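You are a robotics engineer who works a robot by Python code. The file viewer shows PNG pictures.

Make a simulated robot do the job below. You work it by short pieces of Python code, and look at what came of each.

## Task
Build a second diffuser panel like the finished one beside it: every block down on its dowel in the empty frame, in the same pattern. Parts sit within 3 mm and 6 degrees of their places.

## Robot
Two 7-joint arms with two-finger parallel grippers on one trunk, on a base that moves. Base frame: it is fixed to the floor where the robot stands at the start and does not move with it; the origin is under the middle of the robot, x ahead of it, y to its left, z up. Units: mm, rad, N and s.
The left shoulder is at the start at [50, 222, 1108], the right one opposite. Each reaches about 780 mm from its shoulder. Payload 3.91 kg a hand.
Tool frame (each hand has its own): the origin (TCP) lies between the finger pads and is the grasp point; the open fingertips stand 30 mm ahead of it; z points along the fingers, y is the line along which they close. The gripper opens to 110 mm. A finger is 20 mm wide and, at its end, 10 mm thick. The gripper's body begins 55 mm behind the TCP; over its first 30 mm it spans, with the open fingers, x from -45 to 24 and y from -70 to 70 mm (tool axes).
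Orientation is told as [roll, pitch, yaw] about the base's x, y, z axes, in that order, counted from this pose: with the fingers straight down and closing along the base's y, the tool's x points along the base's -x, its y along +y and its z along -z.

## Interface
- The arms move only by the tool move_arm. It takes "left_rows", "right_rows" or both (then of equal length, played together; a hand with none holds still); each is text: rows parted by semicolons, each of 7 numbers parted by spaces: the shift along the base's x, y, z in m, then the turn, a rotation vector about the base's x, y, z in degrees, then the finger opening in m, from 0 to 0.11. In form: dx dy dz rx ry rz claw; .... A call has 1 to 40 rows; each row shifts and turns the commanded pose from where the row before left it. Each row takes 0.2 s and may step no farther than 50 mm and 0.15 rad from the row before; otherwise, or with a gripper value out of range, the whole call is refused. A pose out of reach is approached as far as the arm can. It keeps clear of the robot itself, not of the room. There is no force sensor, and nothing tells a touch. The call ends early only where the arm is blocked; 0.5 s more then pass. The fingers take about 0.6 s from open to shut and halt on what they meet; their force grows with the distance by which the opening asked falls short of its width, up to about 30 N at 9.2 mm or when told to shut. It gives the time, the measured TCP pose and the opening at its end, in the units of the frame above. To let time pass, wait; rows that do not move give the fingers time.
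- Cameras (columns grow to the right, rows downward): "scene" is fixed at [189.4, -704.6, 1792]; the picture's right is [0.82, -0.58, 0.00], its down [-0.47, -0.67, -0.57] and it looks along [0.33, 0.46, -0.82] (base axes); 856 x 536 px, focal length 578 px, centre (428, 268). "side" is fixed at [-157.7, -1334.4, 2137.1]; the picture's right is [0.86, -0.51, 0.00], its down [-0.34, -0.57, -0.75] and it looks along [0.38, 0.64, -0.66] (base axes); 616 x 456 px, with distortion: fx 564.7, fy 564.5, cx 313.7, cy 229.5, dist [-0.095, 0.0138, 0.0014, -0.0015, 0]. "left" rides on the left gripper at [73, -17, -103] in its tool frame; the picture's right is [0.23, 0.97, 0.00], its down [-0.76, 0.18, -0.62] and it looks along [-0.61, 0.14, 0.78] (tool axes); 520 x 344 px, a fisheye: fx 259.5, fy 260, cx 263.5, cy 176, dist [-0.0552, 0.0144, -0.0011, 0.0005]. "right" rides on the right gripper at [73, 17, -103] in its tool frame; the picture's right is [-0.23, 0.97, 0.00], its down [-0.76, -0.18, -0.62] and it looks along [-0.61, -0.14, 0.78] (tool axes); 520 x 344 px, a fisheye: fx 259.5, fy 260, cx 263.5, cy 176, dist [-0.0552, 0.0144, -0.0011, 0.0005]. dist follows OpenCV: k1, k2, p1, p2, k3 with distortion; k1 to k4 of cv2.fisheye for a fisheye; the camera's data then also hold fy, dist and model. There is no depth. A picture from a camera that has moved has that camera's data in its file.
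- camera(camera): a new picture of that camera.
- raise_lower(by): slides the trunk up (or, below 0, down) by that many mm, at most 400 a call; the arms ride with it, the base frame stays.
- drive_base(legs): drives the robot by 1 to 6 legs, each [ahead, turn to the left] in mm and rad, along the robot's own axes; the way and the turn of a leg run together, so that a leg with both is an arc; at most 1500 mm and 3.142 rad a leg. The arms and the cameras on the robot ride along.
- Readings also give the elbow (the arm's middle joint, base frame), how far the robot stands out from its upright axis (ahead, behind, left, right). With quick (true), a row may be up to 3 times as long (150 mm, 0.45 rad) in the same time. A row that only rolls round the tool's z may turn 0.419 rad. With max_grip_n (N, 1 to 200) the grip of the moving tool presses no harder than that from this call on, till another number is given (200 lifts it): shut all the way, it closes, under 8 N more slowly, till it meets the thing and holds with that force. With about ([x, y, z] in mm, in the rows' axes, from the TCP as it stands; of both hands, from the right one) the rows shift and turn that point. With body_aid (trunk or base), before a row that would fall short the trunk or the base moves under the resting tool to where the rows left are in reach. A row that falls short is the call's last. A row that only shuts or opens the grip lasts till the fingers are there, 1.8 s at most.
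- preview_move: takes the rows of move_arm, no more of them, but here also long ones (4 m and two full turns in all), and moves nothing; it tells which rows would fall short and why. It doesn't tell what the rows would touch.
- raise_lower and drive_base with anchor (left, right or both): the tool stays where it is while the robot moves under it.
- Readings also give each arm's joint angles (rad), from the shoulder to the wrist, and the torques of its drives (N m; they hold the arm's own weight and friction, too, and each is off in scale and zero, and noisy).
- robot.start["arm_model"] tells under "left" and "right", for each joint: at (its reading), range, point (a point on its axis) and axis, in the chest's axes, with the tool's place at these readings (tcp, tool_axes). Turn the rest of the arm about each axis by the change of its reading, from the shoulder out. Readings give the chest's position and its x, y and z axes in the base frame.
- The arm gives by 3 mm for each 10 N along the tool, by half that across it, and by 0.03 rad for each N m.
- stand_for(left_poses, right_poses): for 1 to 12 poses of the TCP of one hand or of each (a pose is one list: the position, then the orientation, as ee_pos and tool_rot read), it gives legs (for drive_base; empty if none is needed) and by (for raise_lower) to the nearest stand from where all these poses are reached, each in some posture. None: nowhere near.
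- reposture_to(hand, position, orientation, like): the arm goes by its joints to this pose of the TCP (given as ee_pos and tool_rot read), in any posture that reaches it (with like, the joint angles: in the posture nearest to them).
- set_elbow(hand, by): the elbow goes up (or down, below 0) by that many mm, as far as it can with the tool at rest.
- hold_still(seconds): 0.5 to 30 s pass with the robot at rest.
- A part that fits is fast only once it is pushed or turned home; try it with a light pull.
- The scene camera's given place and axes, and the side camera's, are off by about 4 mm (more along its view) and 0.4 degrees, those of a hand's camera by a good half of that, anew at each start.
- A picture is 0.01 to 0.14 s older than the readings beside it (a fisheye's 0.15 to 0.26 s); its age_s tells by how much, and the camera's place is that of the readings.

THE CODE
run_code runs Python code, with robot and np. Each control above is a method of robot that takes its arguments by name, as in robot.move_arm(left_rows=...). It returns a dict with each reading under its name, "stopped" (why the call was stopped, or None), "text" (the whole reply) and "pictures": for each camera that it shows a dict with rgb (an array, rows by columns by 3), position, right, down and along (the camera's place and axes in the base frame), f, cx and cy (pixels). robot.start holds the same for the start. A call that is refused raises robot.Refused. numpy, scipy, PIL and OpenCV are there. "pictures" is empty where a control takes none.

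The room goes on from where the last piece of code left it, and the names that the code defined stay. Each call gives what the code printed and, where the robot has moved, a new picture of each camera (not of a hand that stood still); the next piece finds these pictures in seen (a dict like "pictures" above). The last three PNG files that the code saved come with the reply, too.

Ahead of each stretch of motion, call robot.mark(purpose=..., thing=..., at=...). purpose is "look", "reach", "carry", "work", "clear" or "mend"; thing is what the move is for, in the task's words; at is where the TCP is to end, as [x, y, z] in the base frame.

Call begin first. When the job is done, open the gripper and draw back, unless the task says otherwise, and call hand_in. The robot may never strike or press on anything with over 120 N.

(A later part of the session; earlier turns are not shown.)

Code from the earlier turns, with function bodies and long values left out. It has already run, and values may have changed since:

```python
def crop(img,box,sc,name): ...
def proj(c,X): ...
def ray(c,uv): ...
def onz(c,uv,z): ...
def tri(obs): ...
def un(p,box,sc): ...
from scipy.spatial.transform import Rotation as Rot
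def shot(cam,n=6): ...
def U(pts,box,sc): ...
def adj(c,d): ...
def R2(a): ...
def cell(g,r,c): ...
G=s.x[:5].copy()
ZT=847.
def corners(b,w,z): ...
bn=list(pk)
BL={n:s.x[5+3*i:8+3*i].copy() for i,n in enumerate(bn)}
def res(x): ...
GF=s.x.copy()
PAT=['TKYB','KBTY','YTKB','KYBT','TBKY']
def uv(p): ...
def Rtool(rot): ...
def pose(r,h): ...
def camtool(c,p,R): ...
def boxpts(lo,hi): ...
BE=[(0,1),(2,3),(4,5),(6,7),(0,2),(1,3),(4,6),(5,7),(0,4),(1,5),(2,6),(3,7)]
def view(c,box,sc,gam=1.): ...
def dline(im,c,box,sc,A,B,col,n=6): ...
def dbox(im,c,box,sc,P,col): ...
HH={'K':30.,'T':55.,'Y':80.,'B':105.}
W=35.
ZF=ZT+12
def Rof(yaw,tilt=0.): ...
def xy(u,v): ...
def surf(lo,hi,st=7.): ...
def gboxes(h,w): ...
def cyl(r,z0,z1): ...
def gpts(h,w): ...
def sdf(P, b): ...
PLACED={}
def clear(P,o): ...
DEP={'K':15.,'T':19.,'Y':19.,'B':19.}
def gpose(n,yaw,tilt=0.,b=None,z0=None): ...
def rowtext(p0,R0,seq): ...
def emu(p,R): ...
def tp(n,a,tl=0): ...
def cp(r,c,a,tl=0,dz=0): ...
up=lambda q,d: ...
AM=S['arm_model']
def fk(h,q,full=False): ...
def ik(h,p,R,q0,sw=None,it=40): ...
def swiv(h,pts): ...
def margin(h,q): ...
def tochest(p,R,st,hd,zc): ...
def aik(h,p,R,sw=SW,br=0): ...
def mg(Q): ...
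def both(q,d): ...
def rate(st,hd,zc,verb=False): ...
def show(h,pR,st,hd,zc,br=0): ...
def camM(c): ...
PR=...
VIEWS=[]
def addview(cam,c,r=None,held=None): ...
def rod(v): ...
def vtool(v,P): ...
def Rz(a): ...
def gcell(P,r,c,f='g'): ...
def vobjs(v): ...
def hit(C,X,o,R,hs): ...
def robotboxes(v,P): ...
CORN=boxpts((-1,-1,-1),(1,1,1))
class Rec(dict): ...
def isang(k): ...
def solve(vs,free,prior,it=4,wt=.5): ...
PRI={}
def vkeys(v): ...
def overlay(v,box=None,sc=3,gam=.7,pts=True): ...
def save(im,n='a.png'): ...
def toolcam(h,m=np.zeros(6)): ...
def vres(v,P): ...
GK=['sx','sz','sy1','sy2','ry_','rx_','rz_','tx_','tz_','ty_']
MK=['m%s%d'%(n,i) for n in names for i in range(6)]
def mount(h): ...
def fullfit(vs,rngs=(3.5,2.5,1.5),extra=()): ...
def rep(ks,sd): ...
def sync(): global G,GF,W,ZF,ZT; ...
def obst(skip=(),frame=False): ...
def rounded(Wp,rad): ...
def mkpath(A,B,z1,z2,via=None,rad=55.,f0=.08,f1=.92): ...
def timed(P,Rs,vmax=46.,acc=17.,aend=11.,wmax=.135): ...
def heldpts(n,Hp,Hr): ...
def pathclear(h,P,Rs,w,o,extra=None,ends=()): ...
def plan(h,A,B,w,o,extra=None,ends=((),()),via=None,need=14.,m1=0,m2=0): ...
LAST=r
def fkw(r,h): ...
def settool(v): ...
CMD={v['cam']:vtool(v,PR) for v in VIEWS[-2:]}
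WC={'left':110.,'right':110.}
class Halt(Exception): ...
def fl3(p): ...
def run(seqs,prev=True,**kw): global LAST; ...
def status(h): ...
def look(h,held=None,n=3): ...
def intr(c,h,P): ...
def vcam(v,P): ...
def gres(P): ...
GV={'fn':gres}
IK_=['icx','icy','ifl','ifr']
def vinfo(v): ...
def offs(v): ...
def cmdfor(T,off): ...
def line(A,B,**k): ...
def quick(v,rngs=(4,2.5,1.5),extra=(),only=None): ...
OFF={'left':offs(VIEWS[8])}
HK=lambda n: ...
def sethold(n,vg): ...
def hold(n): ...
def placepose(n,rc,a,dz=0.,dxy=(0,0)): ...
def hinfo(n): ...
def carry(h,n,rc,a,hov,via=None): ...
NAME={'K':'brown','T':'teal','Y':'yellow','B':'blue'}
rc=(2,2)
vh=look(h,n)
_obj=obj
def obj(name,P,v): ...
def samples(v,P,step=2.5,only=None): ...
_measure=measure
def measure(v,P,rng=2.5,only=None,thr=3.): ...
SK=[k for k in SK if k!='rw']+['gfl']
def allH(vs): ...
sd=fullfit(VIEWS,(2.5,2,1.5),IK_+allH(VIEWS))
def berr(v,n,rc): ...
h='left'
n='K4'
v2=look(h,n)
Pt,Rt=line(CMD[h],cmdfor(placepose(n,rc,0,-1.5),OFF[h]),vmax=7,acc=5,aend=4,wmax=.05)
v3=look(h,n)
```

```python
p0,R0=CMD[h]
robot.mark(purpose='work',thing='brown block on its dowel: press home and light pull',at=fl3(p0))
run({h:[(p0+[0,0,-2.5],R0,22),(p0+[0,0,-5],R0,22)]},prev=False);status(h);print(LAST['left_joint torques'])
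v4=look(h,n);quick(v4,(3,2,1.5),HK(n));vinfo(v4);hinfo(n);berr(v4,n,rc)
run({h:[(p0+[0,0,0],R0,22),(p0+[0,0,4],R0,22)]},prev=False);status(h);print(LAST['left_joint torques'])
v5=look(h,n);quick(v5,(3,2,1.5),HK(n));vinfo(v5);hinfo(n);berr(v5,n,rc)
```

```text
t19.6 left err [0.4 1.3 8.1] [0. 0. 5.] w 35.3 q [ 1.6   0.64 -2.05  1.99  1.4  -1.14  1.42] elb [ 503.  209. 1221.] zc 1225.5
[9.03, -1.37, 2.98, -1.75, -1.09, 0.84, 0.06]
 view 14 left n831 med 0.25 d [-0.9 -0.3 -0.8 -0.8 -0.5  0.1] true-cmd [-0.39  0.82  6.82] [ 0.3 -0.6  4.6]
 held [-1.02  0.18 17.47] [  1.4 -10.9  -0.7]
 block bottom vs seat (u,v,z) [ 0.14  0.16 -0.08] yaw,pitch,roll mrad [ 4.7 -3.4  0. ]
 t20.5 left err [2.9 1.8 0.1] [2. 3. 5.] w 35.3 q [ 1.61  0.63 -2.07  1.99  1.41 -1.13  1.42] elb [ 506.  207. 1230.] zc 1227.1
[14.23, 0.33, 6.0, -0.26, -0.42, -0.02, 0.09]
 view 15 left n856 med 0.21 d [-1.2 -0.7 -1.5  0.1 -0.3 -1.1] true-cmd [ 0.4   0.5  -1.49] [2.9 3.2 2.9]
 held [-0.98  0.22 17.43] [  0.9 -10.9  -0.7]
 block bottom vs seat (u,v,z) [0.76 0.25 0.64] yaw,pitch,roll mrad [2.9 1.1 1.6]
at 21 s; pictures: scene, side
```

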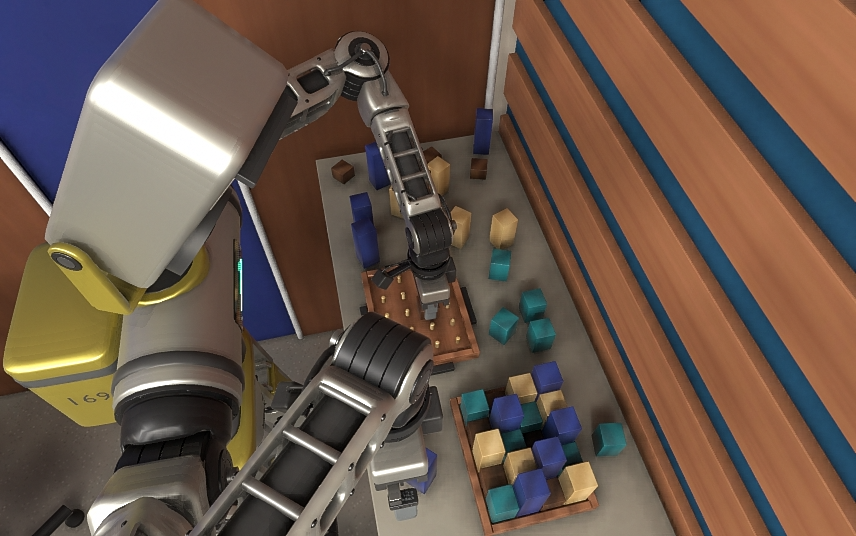

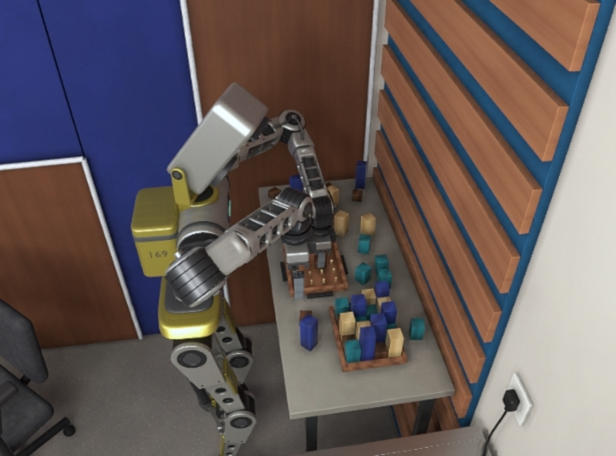

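```python
run({h:[(p0+[0,0,7],R0,22)]},prev=False);status(h);print(LAST['left_joint torques'])
v6=look(h,n);quick(v6,(4,2,1.5),HK(n));vinfo(v6);hinfo(n);berr(v6,n,rc);print([v['c']['age_s'] for v in VIEWS[8:]])
```

```text
t21.0 left err [ 1.9  0.1 -0.3] [2. 2. 5.] w 35.3 q [ 1.62  0.63 -2.06  2.    1.41 -1.14  1.42] elb [ 504.  210. 1228.] zc 1227.2
[13.82, 0.08, 5.4, 0.47, -0.21, -0.02, 0.16]
 view 16 left n856 med 0.23 d [-0.6 -0.4 -3.1  0.3  0.1 -1.7] true-cmd [ 0.47  0.44 -2.93] [1.6 1.4 1.9]
 held [-1.02  0.19 17.49] [  1.5 -11.1  -1. ]
 block bottom vs seat (u,v,z) [1.   0.15 2.14] yaw,pitch,roll mrad [ 2.2 -1.4  0.5]
[0.208, 0.22, 0.218, 0.222, 0.202, 0.231, 0.212, 0.225, 0.223]
at 21 s; pictures: scene, left, side
```

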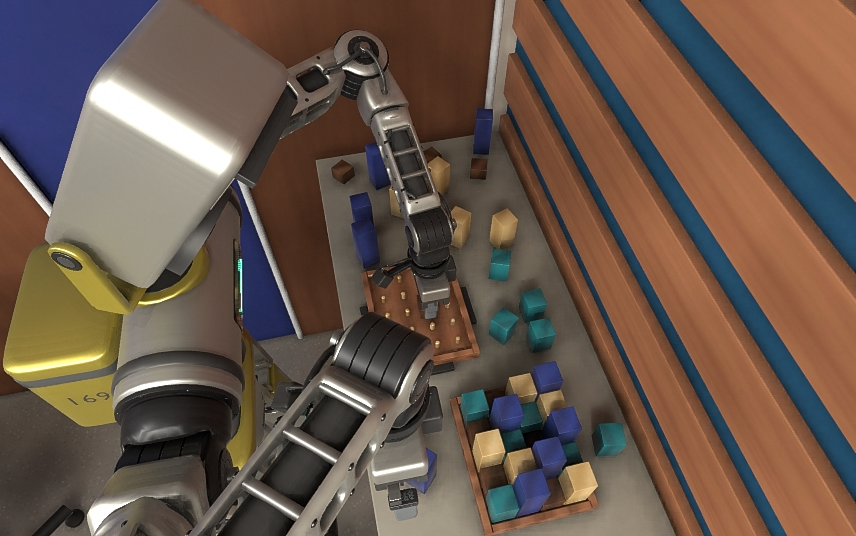

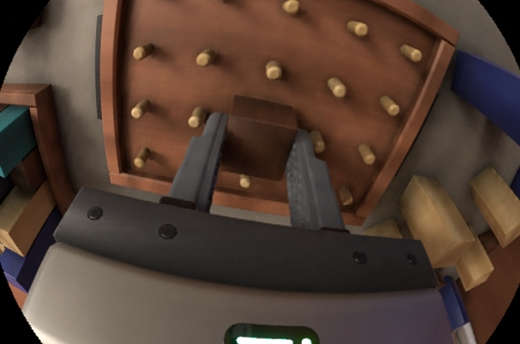

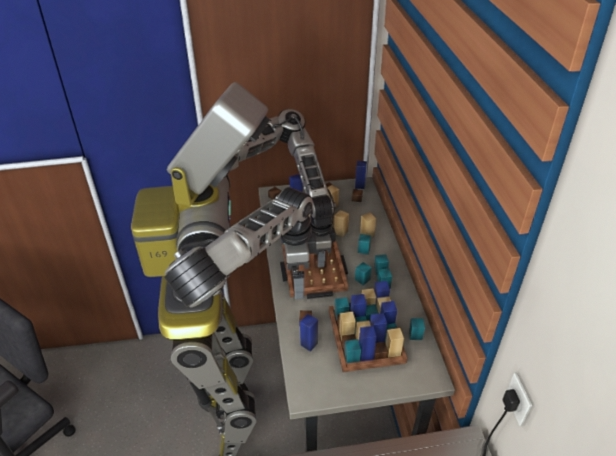

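```python
for v in (v4,v5,v6): v['skip']=True
robot.mark(purpose='carry',thing='brown block',at=fl3(p0))
run({h:[(p0+[0,0,3],R0,22),(p0,R0,22),(p0,R0,46)]},prev=False);status(h)
def setplaced(rc):
    PLACED[rc]=1;ks=['P%d%d'%rc+s for s in 'xyza']
    for k,sg in zip(ks,[.8,.8,1.,.02]): PR[k]=0.;PRI[k]=(0,sg)
    return ks
def pinfo(rc):
    k='P%d%d'%rc;e=R2(G[2]).T@[PR[k+'x'],PR[k+'y']];return '%s%s u%.2f v%.2f z%.2f a%.1fdeg'%(PAT[rc[0]][rc[1]],rc,e[0],e[1],PR[k+'z'],np.degrees(PR[k+'a']))
ks=setplaced(rc);v7=look(h);quick(v7,(3,2,1.5),ks);vinfo(v7);print(pinfo(rc))
OFF[h]=(np.array([-.3,.5,0.]),Rot.from_rotvec([.0005,.0015,0]).as_matrix())
for nn,aa in [('K3',71),('K2',28),('K1',-52)]:
    for tl in (0,10):
        p,R=tp(nn,aa,tl);print(nn,tl,clear(gpts('left',48)@R.T+p,obst([nn])),show('left',(p,R),uv(LAST['chest position'])[0][:2],-2,1227))
for tl in (10,15):
    p,R=tp('K1',38,tl);print('K1 38',tl,clear(gpts('left',48)@R.T+p,obst(['K1'])))
```

```text
t21.9 left err [-0.1 -0.6 -0.7] [ 1. -0.  5.] w 46.2 q [ 1.6   0.63 -2.07  1.99  1.4  -1.13  1.43] elb [ 504.  207. 1227.] zc 1227.2
 view 17 left n806 med 0.23 d [-0.1  1.4  0.8 -0.9 -0.3 -1.8] true-cmd [-0.1   1.05  0.61] [1.8 0.1 2.6]
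K(2, 2) u-0.20 v-0.13 z0.09 a0.5deg
K3 0 (np.float64(16.5), 'B4') m0.50 j4 sw-45 [-70.  50.] q4 0.53 ev 294
K3 10 (np.float64(23.7), 'Y2') m0.79 j4 sw 10 [-70.  50.] q4 0.83 ev 315
K2 0 (np.float64(19.7), 'Y2') m0.81 j6 sw 15 [-70.  40.] q4 1.10 ev 382
K2 10 (np.float64(8.8), 'B1') m0.93 j6 sw 10 [-70.  35.] q4 1.33 ev 398
K1 0 (np.float64(10.6), 'B1') m0.45 j1 sw-15 [-50.  70.] q4 1.84 ev 400
K1 10 (np.float64(-5.9), 'side') m0.46 j1 sw-20 [-55.  70.] q4 1.78 ev 397
K1 38 10 (np.float64(13.0), 'B1')
K1 38 15 (np.float64(19.8), 'B1')
at 22 s; pictures: scene, left, side
```

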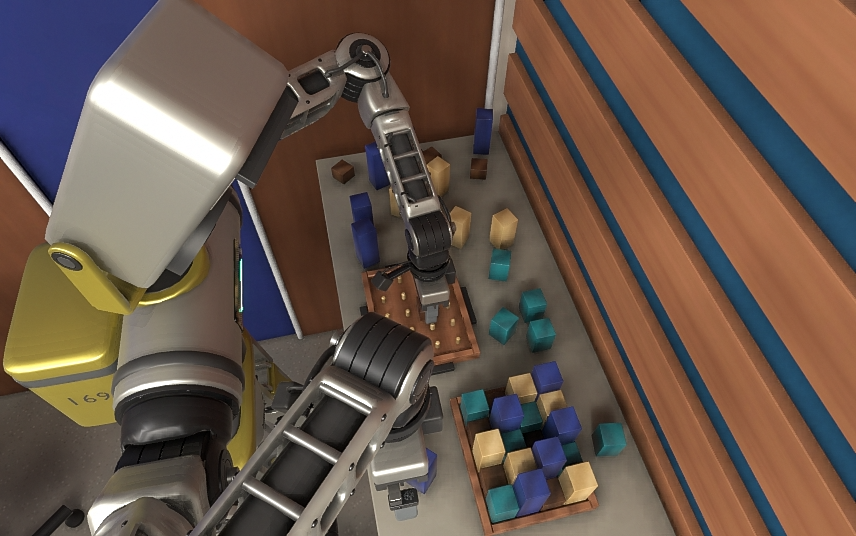

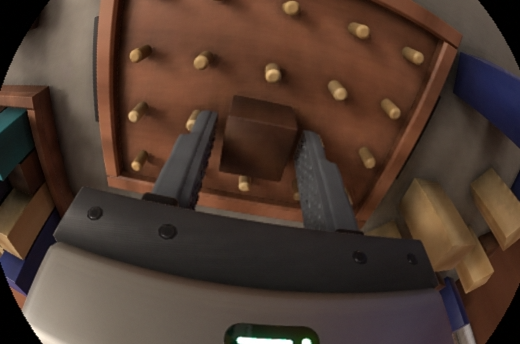

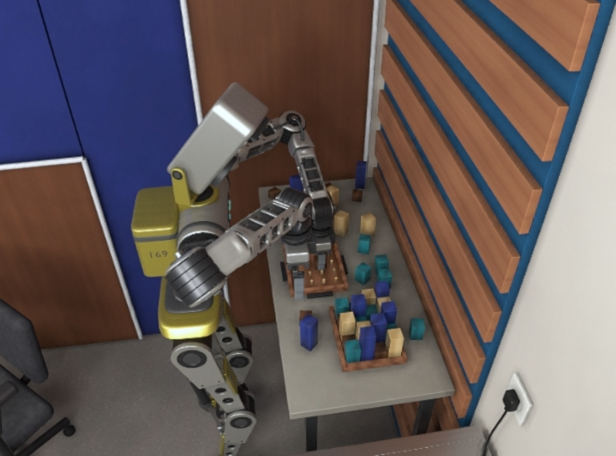

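```python
OFF0={'left':(np.array([-.2,.4,-.4]),Rot.from_rotvec([.0003,.0015,0]).as_matrix()),'right':(np.zeros(3),np.eye(3))}
STATE={'left':None,'right':None};GRIP=22.;OPEN=48.
DEP.update(K=14.,T=18.,Y=18.,B=18.)
def reach(h,n,a,tl=0,via=None,release=False,other=None,stop=0.,w=OPEN):
    Tg=tp(n,a,tl);B=cmdfor(up(Tg,stop),OFF0[h]);o=obst(frame=True);o.pop('table')
    e0=['frame'] if release or uv(CMD[h][0])[0][2]<1000 else []
    P,Rs,info=plan(h,CMD[h],B,w,o,None,(e0,[]),via,m1=30 if CMD[h][0][2]<1020 else 0,m2=45 if not stop else 15);print(' reach',n,info)
    Pt,Rt=timed(P,Rs,aend=9);ws=np.interp(np.arange(len(Pt)),[0,max(1,len(Pt)*.5)],[w if release else WC[h],w]);seq=list(zip(Pt,Rt,ws))
    full=([CMD[h]+(w,)] if release else [])+seq
    t=robot.preview_move(**{h+'_rows':rowtext(*CMD[h],full)})['text']
    if 'every row is in reach' not in t and not other: raise Halt(t)
    if release:
        robot.mark(purpose='clear',thing='placed block',at=fl3(CMD[h][0]+[0,0,30]));run({h:[CMD[h]+(w,)]},prev=False);released(h)
    robot.mark(purpose='reach',thing=NAME[n[0]]+' block',at=fl3(Tg[0]))
    run({h:seq,**(other or {})},prev=bool(other));status(h)
    v=look(h);quick(v,(5,3,2));
    for k,sg in zip('xya',[.7,.7,.015]): PRI[n+k]=(PR[n+k],sg)
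    b0=BL[n].copy();quick(v,(2,1.5),[n+k for k in 'xya']);BL[n]=np.array([PR[n+s] for s in 'xya']);vinfo(v)
    p,R=vtool(v,PR);Tg=up(tp(n,a,tl),stop);e=Rof(np.arctan2(Tg[1][1,1],Tg[1][0,1])-np.pi/2).T@(p-Tg[0]);print(' grasp err (tool x,y,z)',e.round(2),'block upd',(BL[n]-b0).round(3))
    STATE[h]=dict(n=n,vg=v,e=e,a=a,tl=tl);return v
def released(h):
    s=STATE[h];rc=s['rc'];ks=setplaced(rc);e,rv=s['fin'];d=R2(G[2])@e[:2]
    for k,val,sg in zip(ks,[d[0],d[1],0,rv[0]],[.5,.5,.5,.015]): PR[k]=val;PRI[k]=(val*.7,sg)
    STATE[h]=None
def grip(h):
    s=STATE[h];n=s['n']
    if abs(s['e'][1])>3.5 or abs(s['e'][0])>4 or abs(s['e'][2])>3.5: raise Halt('grasp off')
    run({h:[CMD[h]+(GRIP,)]},prev=False);w=LAST[h+'_gripper_width'];print(' width',w)
    if not 34<w<37: raise Halt('width')
    sethold(n,s['vg']);v=look(h,n);quick(v,(3,2,1.5),HK(n));hinfo(n);s['vc']=v
def entry(rc):
    z=PR['dh']-PR['fl']+.5
    for (r,c) in PLACED:
        if abs(r-rc[0])<=1 and abs(c-rc[1])<=1: z=max(z,HH[PAT[r][c]])
    return z
def pkeys(v): 
    names_=set(v['m']['u']);return ['P%d%d'%rc+s for rc in v['placed'] if 'P%d%d'%rc in names_ for s in 'xya']
def framefit(v,n,rngs=(4,2.5,1.5),vs=()):
    for i,rng in enumerate(rngs):
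        measure(v,PR,rng);m=v['m'];m['s']=m['s']*np.array([2.5 if (k[0] in 'LF' or k[:2]=='Rf') else 1. for k in m['N']])
        sd=solve([v]+list(vs),vkeys(v)+[k for u in vs for k in vkeys(u)]+(HK(n) if n else [])+(pkeys(v) if i else []),PRI,it=2)
    return sd
def carry(h,rc,a=0,via=None,other=None):
    s=STATE[h];n=s['n'];assert PAT[rc[0]][rc[1]]==n[0] and rc not in PLACED
    s.update(rc=rc,pa=a);hov=entry(rc)+9
    Hp,Hr=hold(n);B=cmdfor(placepose(n,rc,a,hov),OFF0[h]);o=obst(frame=True)
    ends=(['table'],['frame']+['P%d%d'%k for k in PLACED if abs(k[0]-rc[0])<=1 and abs(k[1]-rc[1])<=1])
    P,Rs,info=plan(h,CMD[h],B,36,o,heldpts(n,Hp,Hr),ends,via,m1=15,m2=15);print(' carry',info)
    Pt,Rt=timed(P,Rs,aend=8);robot.mark(purpose='carry',thing=NAME[n[0]]+' block',at=fl3(placepose(n,rc,a)[0]))
    run({h:[(p,R,GRIP) for p,R in zip(Pt,Rt)]+[B+(GRIP,)],**(other or {})});status(h)
    v=look(h,n);sd=framefit(v,n,vs=[s['vc']]);vinfo(v);hinfo(n);s['err']=berr(v,n,rc);s['vh']=v;return v
def descend(h,z_to,slow_at=(),v=None,vfast=13.):
    s=STATE[h];n,rc,a=s['n'],s['rc'],s['pa'];v=v or s['vh'];op,oR=offs(v)
    rv=Rot.from_matrix(oR).as_rotvec();rv[2]*=.3;off=(op,rod(rv));z=s['err'][0][2];zs=[]
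    marks=sorted([m for m in slow_at if z_to<m<z+1],reverse=True)
    for j,m in enumerate(marks):
        top=m+2.5
        if z-top>1.5:
            k=int(np.ceil((z-top)/(vfast if zs else 8)));zs+=list(np.linspace(z,top,k+1)[1:]);z=top
        z=max(z-5,z_to);zs.append(z)
    if z>z_to:
        k=int(np.ceil((z-z_to)/(vfast if z-z_to>25 else 7.5)));zs+=list(np.linspace(z,z_to,k+1)[1:])
    seq=[cmdfor(placepose(n,rc,a,zz),off)+(GRIP,) for zz in zs]
    return seq
def insert(h,two=False):
    s=STATE[h];n,rc=s['n'],s['rc'];e,rv=s['err']
    if np.abs(e[:2]).max()>4 or np.abs(rv).max()>.03: raise Halt('hover off')
    dz=PR['dh']-PR['fl']+.5;en=entry(rc);v=None
    if two:
        seq=descend(h,dz+2.5,[en] if en>dz+5 else []);run({h:seq+[seq[-1]]},prev=False);status(h)
        v=look(h,n);framefit(v,n,(3,2,1.5),vs=[s['vh']]);vinfo(v);s['err']=berr(v,n,rc)
        if abs(s['err'][0][2]-dz-2.5)>3: raise Halt('blocked on the way down')
    seq=descend(h,-2.,sorted({en,dz}),v);run({h:seq+[seq[-1]]},prev=False);status(h)
    v=look(h,n);framefit(v,n,(4,2,1.5));vinfo(v);hinfo(n);s['fin']=berr(v,n,rc);s['vf']=v
    if abs(s['fin'][0][2])>1.2: raise Halt('not seated')
    return v
v=reach('left','K3',71,5);save(overlay(v))
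```

```text
reach K3 {'up': 75, 'down': 75, 'minclear': (np.float64(5.4), 'P22')}
 t26.1 left err [-0.5  2.  -0.7] [-3.  0.  0.] w 47.2 q [ 1.44  0.76 -1.98  0.72  1.81 -1.14  1.23] elb [ 483.  237. 1183.] zc 1224.7
 view 18 left n434 med 0.35 d [ 0.2 -1.6  2.4  0.9  0.8  2.5] true-cmd [0.23 0.02 1.82] [-1.9  0.9  2.1]
 grasp err (tool x,y,z) [-0.19 -0.45 -2.22] block upd [-0.038 -0.233 -0.002]
at 26 s; pictures: scene, left, side, a.png
```

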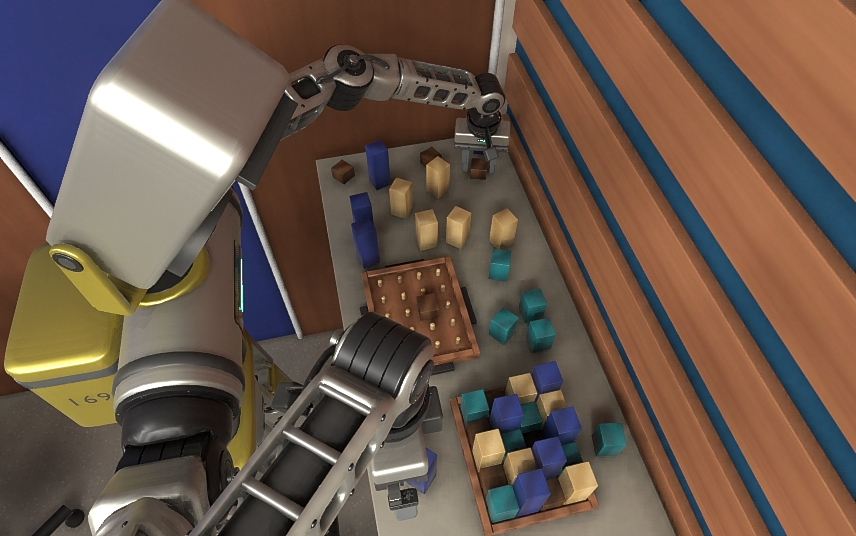

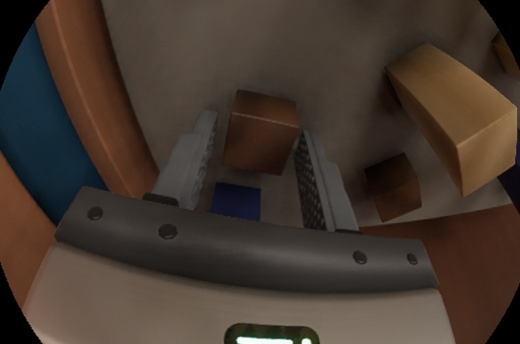

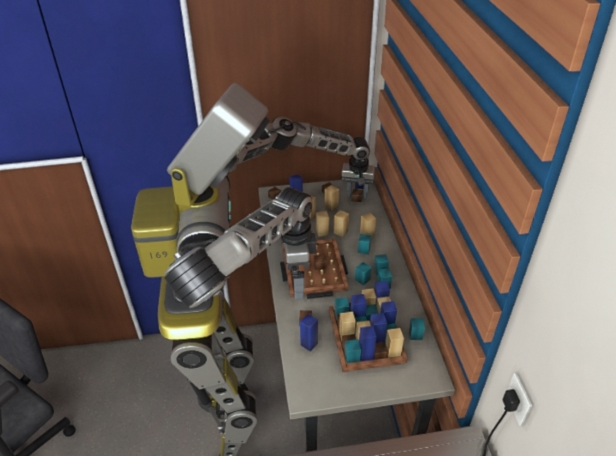

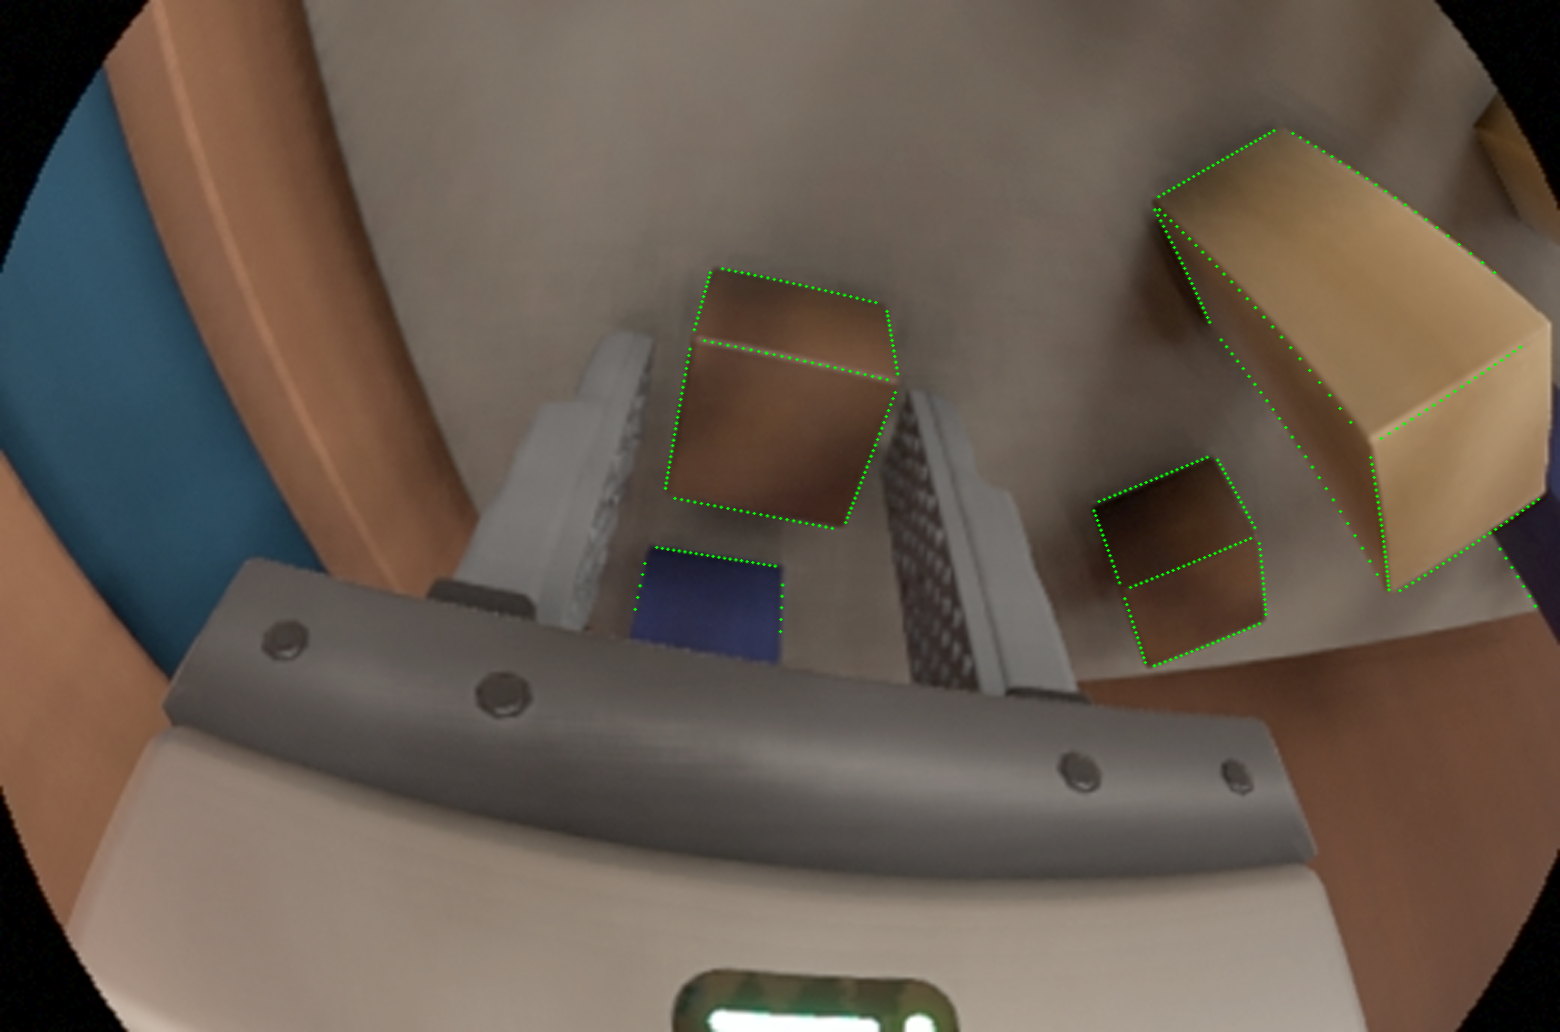

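```python
def grip(h):
    s=STATE[h];n=s['n']
    if abs(s['e'][1])>3.5 or abs(s['e'][0])>4 or abs(s['e'][2])>5: raise Halt('grasp off')
    run({h:[CMD[h]+(GRIP,)]},prev=False);w=LAST[h+'_gripper_width'];print(' width',w)
    if not 34<w<37: raise Halt('width')
    v=look(h);keep={n+k:PR[n+k] for k in 'xya'}
    for k,sg in zip('xya',[.8,.8,.02]): PRI[n+k]=(PR[n+k],sg)
    quick(v,(4,2.5,1.5),[n+k for k in 'xya']);BL[n]=np.array([PR[n+k] for k in 'xya']);vinfo(v)
    sethold(n,v);PR.update(keep);v['loose'].pop(n);v['held']=n
    quick(v,(2,1.5),HK(n));hinfo(n);s['vc']=v
    for k in keep: PRI.pop(k)
grip('left');v=carry('left',(0,1));save(overlay(v))
```

```text
width 35.3
 view 19 left n395 med 0.46 d [-0.3 -0.7 -1.  -2.9  1.4  3. ] true-cmd [-0.24  0.9  -1.62] [-5.7  1.5  1.9]
 hold before closing [-0.11 -0.13 15.9 ] [-3.7 82.7  4.9]
 held [-0.13  0.03 16.01] [-0.4 70.9  0.6]
 carry {'up': 90, 'down': 60, 'minclear': (np.float64(16.6), 'Y3')}
 t30.6 left err [0.9 1.5 0.2] [-4. -1. -2.] w 35.3 q [ 1.69  0.99 -2.13  2.29  1.23 -1.17  1.4 ] elb [ 438.  286. 1238.] zc 1225.1
 view 20 left n935 med 0.31 d [-0.7  0.3  0.2 -0.4  0.4 -2.1] true-cmd [0.57 1.08 0.57] [-3.5 -1.1 -2.9]
 held [-0.19  0.01 16.16] [-0.2 69.7  0.4]
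 block bottom vs seat (u,v,z) [ 0.74  0.78 25.82] yaw,pitch,roll mrad [-2.7 -5.1 -2.7]
at 31 s; pictures: scene, left, side, a.png
```

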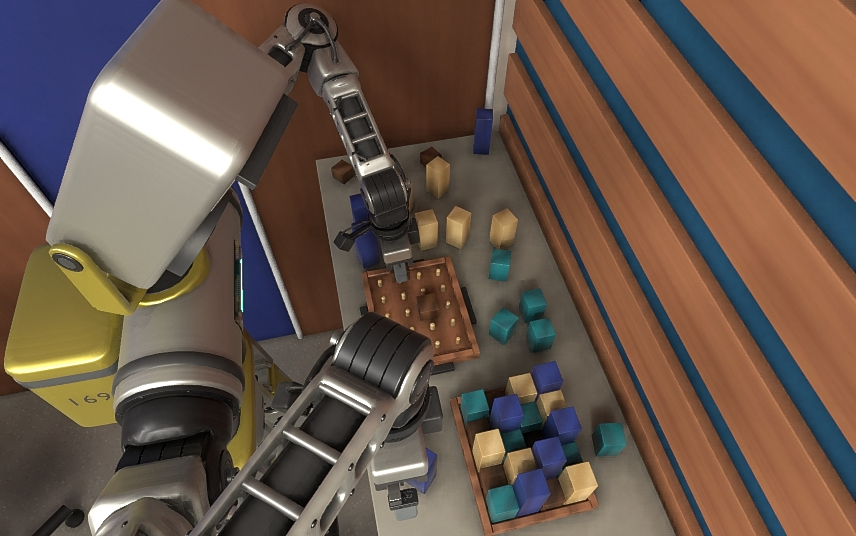

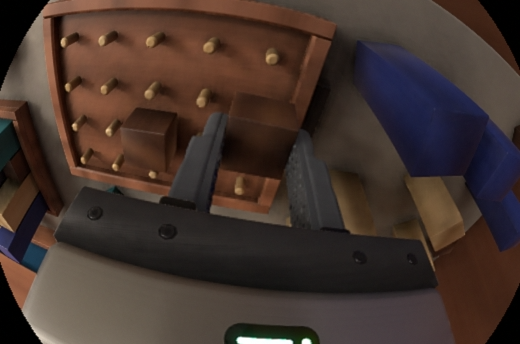

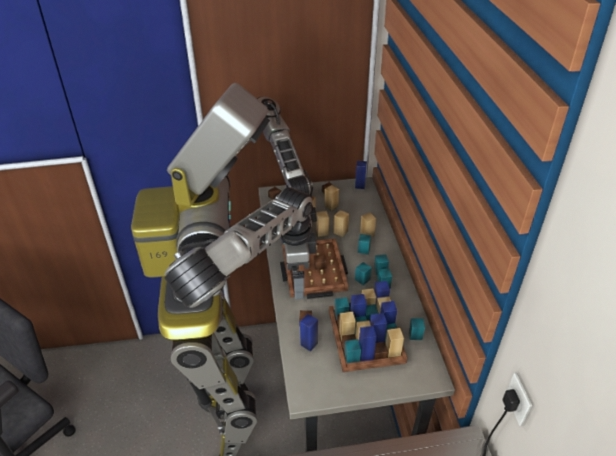

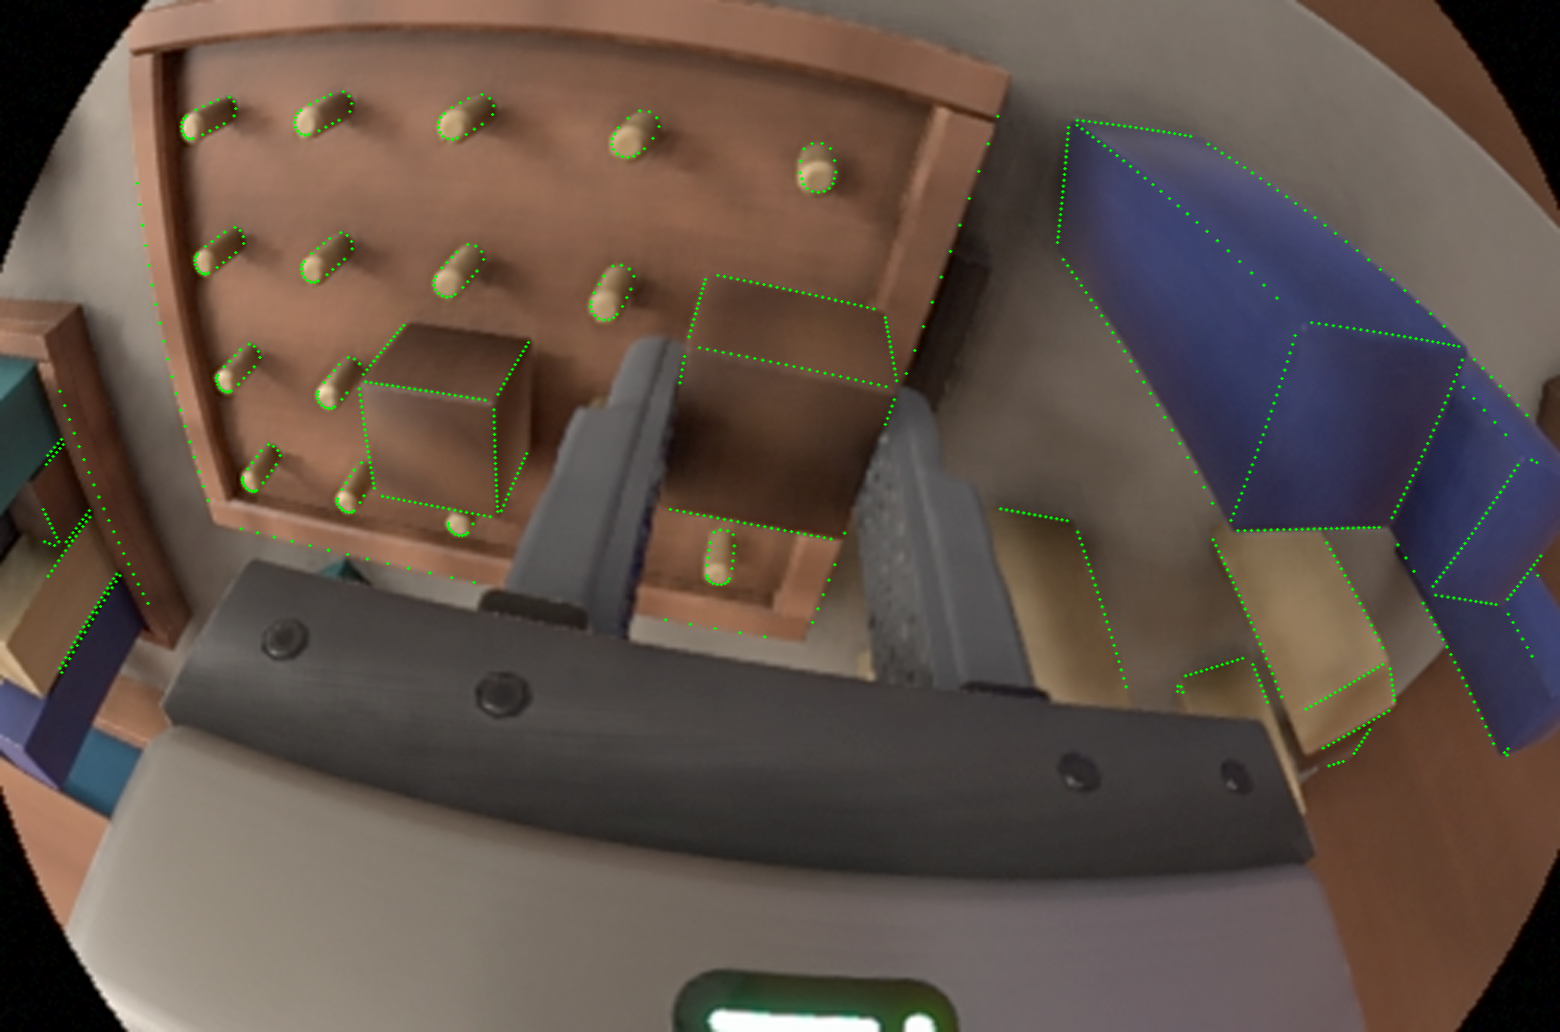

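```python
BEV=1.
_samples=samples
def samples(v,P,step=2.5,only=None):
    s=_samples(v,P,step,only)
    if s is None or len(s[0])==0: return s
    N,Lc,q,nn=s;c=vcam(v,P);Lc=Lc.copy();q=q.copy()
    for n in np.unique(N):
        if n[0] not in 'LFPH': continue
        o,R,hs=obj(n,P,v);i=np.where(N==n)[0];l=Lc[i];ed=np.abs(np.abs(l)-1)<1e-6;sg=np.sign(l)*ed;X=l*hs
        d=((c['position']-o)@R-X)*sg     # view direction in the corner's two outward axes
        nv=np.zeros_like(l)
        for j in range(len(i)):
            a,b=np.where(ed[j])[0][:2]
            if d[j,a]>0 and d[j,b]>0: nv[j,[a,b]]=.7071
            else: t=np.abs([d[j,b],d[j,a]]);nv[j,[a,b]]=t/np.linalg.norm(t)
        X=X+sg*BEV*(nv-1);Lc[i]=X/hs;q[i]=proj(c,o+X@R.T)
    return N,Lc,q,nn
_vkeys=vkeys
def vkeys(v):
    ks=_vkeys(v)
    if ks and v.get('lag'): PRI[ks[2]]=(0,3.)
    return ks
for i in (8,9,11,18): VIEWS[i]['lag']=True
def allP(vs): return ['P%d%d'%rc+s for rc in {rc for v in vs for rc in v['placed']} for s in 'xya']
def ba(vs=None,rngs=(2,1.5),sk=None):
    vs=vs or [v for v in VIEWS if not v.get('skip')]
    for rng in rngs:
        for v in vs: measure(v,PR,rng)
        ls=sorted({n for v in vs for n in v['loose']})
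        free=(sk or SK)+GK+MK+IK_+[n+s for n in ls for s in 'xya']+[k for v in vs for k in vkeys(v)]+allH(vs)+allP(vs)
        sd=solve(vs+[GV],free,PRI,it=2)
    return sd,vs
for nn in ('K3','K4'): PRI['H'+nn+'ry']=(PRI['H'+nn+'ry'][0],.02)
for k in 'xya': PRI.pop('K3'+k,None)
for BEV in (.6,1.2,1.8):
    sd,vs=ba();r_=np.concatenate([vres(v,PR) for v in vs if v['id']>7]);print(BEV,np.mean(np.log1p((r_/1.3)**2)),[round(PR[k],2) for k in ['w','hK','hT','hY','hB','fl','gfl','zt','icx','icy','ifl']]);hinfo('K4');hinfo('K3')
```

```text
0.6 0.3746670783362207 [np.float64(35.69), np.float64(29.56), np.float64(54.9), np.float64(79.97), np.float64(104.7), np.float64(16.19), np.float64(16.53), np.float64(846.59), np.float64(0.52), np.float64(0.01), np.float64(-0.49)]
 held [-0.73  0.15 17.15] [  2.7 -13.9  -2.1]
 held [ 0.11 -0.01 15.8 ] [-0.5 66.8  0.5]
1.2 0.37185061660133384 [np.float64(35.98), np.float64(29.94), np.float64(55.22), np.float64(80.33), np.float64(105.07), np.float64(16.16), np.float64(16.73), np.float64(846.27), np.float64(0.51), np.float64(-0.0), np.float64(-0.5)]
 held [-0.74  0.17 17.11] [  2.  -16.1  -2.2]
 held [ 0.09 -0.01 15.74] [-0.7 65.2  0.7]
1.8 0.374101858171673 [np.float64(36.26), np.float64(30.34), np.float64(55.55), np.float64(80.7), np.float64(105.45), np.float64(16.15), np.float64(16.94), np.float64(845.98), np.float64(0.52), np.float64(-0.03), np.float64(-0.48)]
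 held [-0.74  0.17 17.06] [  1.  -18.7  -2.3]
 held [ 0.07  0.02 15.68] [-0.9 63.1  0.8]
at 31 s; pictures: none, as the robot has not moved
```

```python
BEV=1.2
PRI['HK4ry']=(-.0054,.003);PRI['HK3ry']=(.083,.003)
PRI.update(w=(36,.03),hK=(30,.05),hT=(55,.05),hY=(80,.05),hB=(105,.05))
sd,vs=ba();rep(SK+IK_,sd)
def sync():
    global ZT,ZF,G,GF,W
    ZT=PR['zt'];ZF=ZT+PR['fl'];W=36.
    G=np.array([PR['gx'],PR['gy'],PR['ga'],PR['pitch'],ZT+PR['dh']]);GF=np.array([PR['fx'],PR['fy'],PR['fa']])
    for n in bn: BL[n]=np.array([PR[n+s] for s in 'xya'])
    for k in 'KTYB': HH[k]=PR['h'+k]
sync()
for v in vs[8:]: vinfo(v)
_sethold=sethold
def sethold(n,vg):
    _sethold(n,vg);PRI['H'+n+'ry']=(PRI['H'+n+'ry'][0],.003)
s=STATE['left'];hinfo('K3');s['err']=berr(s['vh'],'K3',(0,1));print(pinfo((2,2)))
p,R=placepose('K3',(0,1),0,0);print('clearance at seat',clear(gpts('left',48)@R.T+p,obst()))
```

```text
zt 846.564(0.48), w 35.984(0.02), hK 29.928(0.04), hT 55.012(0.04), hY 80.093(0.04), hB 104.985(0.05), gx 485.081(0.31), gy -241.340(0.25), ga -0.378(0.00), pitch 37.982(0.02), fl 16.083(0.15), rim 23.917(0.18), inx 78.043(0.14), iny 97.140(0.12), dr 3.678(0.03), drt 3.164(0.04), dh 31.756(0.15), fx 476.417(0.41), fy -548.986(0.30), fa -0.380(0.00), gfl 16.582(0.18), icx 0.465(0.23), icy 0.074(0.16), ifl -0.520(0.10), ifr -0.057(0.21)
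 view 8 left n854 med 0.15 d [-0.5  0.4 -1.   0.4  0.3  0.7] true-cmd [ 0.81  0.45 -2.64] [-6.2 -0.2 -1. ]
 view 9 left n664 med 0.20 d [ 0.5 -0.8  1.2  0.   0.6  0.7] true-cmd [-0.17 -0.18 -0.4 ] [-0.2  2.   3.1]
 view 10 left n637 med 0.19 d [-0.3 -0.7 -0.6 -0.1 -0.  -0.1] true-cmd [-0.95  0.11 -1.  ] [-0.4  1.4  2. ]
 view 11 left n968 med 0.21 d [-0.1 -0.8  0.2  1.2 -0.2  0.2] true-cmd [-0.46  1.09 -0.01] [ 0.9  2.3 -3.6]
 view 12 left n920 med 0.21 d [-0.1 -0.4 -0.2  0.3 -0.6 -0.9] true-cmd [-0.23  0.86  0.18] [1.7 2.  1.1]
 view 13 left n841 med 0.26 d [-0.2 -0.9 -0.5 -0.3  0.6  0.3] true-cmd [-0.39  1.06  1.93] [0.6 0.9 4.2]
 view 17 left n812 med 0.24 d [-0.1  1.6  0.8 -1.2 -0.4 -1.7] true-cmd [-0.06  1.19  0.63] [ 1.5 -0.   2.7]
 view 18 left n442 med 0.18 d [ 0.2 -0.9  2.9 -0.3  0.1  1.2] true-cmd [0.25 0.8  2.31] [-3.2  0.2  0.8]
 view 19 left n397 med 0.16 d [-0.3 -0.4 -0.7  0.8  0.3  1.5] true-cmd [-0.22  1.18 -1.39] [-2.   0.5  0.4]
 view 20 left n936 med 0.26 d [-0.6  0.2  0.3  0.1 -0.6 -1.8] true-cmd [0.58 0.98 0.63] [-2.9 -2.2 -2.6]
 held [-0.02 -0.02 15.72] [-0.6 76.2  0.6]
 block bottom vs seat (u,v,z) [ 0.72  0.68 25.66] yaw,pitch,roll mrad [-3.2  0.7 -1.5]
K(2, 2) u-0.37 v-0.14 z0.09 a0.7deg
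clearance at seat (np.float64(12.0), 'B3')
at 31 s; pictures: none, as the robot has not moved
```

```python
v=insert('left');save(overlay(v),'a.png')
OFF0['left']=(np.array([-.1,.8,-.3]),Rot.from_rotvec([-.001,.0008,0]).as_matrix())
v=reach('left','K2',28,0,release=True);save(overlay(v),'b.png')
```

```text
t31.9 left err [-0.1  0.8  4.3] [-6. -9. -5.] w 35.3 q [ 1.64  0.95 -2.17  2.26  1.14 -1.12  1.44] elb [ 444.  280. 1224.] zc 1225.7
 view 21 left n738 med 0.31 d [ 0.3  0.2 -0.7 -0.8  1.6 -1. ] true-cmd [0.3  1.03 3.02] [-6.5 -7.1 -4.1]
 held [-0.19  0.09 15.86] [-1.2 80.9  1.1]
 block bottom vs seat (u,v,z) [ 0.03 -0.01  0.28] yaw,pitch,roll mrad [-3.8 -1.2 -0.8]
 reach K2 {'up': 60, 'down': 90, 'minclear': (np.float64(5.2), 'K2')}
 t36.2 left err [ 0.1  0.9 -0.5] [-5. -3. -2.] w 48.2 q [ 1.52  1.13 -2.06  1.1   1.81 -1.08  0.4 ] elb [ 399.  313. 1212.] zc 1230.0
 view 22 left n322 med 0.21 d [-0.1  0.2 -0.2  0.6  0.1 -0.4] true-cmd [ 0.15  1.18 -0.32] [-2.8 -2.9 -2.3]
 grasp err (tool x,y,z) [-0.71  0.06  0.02] block upd [-0.452  0.271 -0.002]
at 36 s; pictures: scene, left, side, a.png, b.png
```

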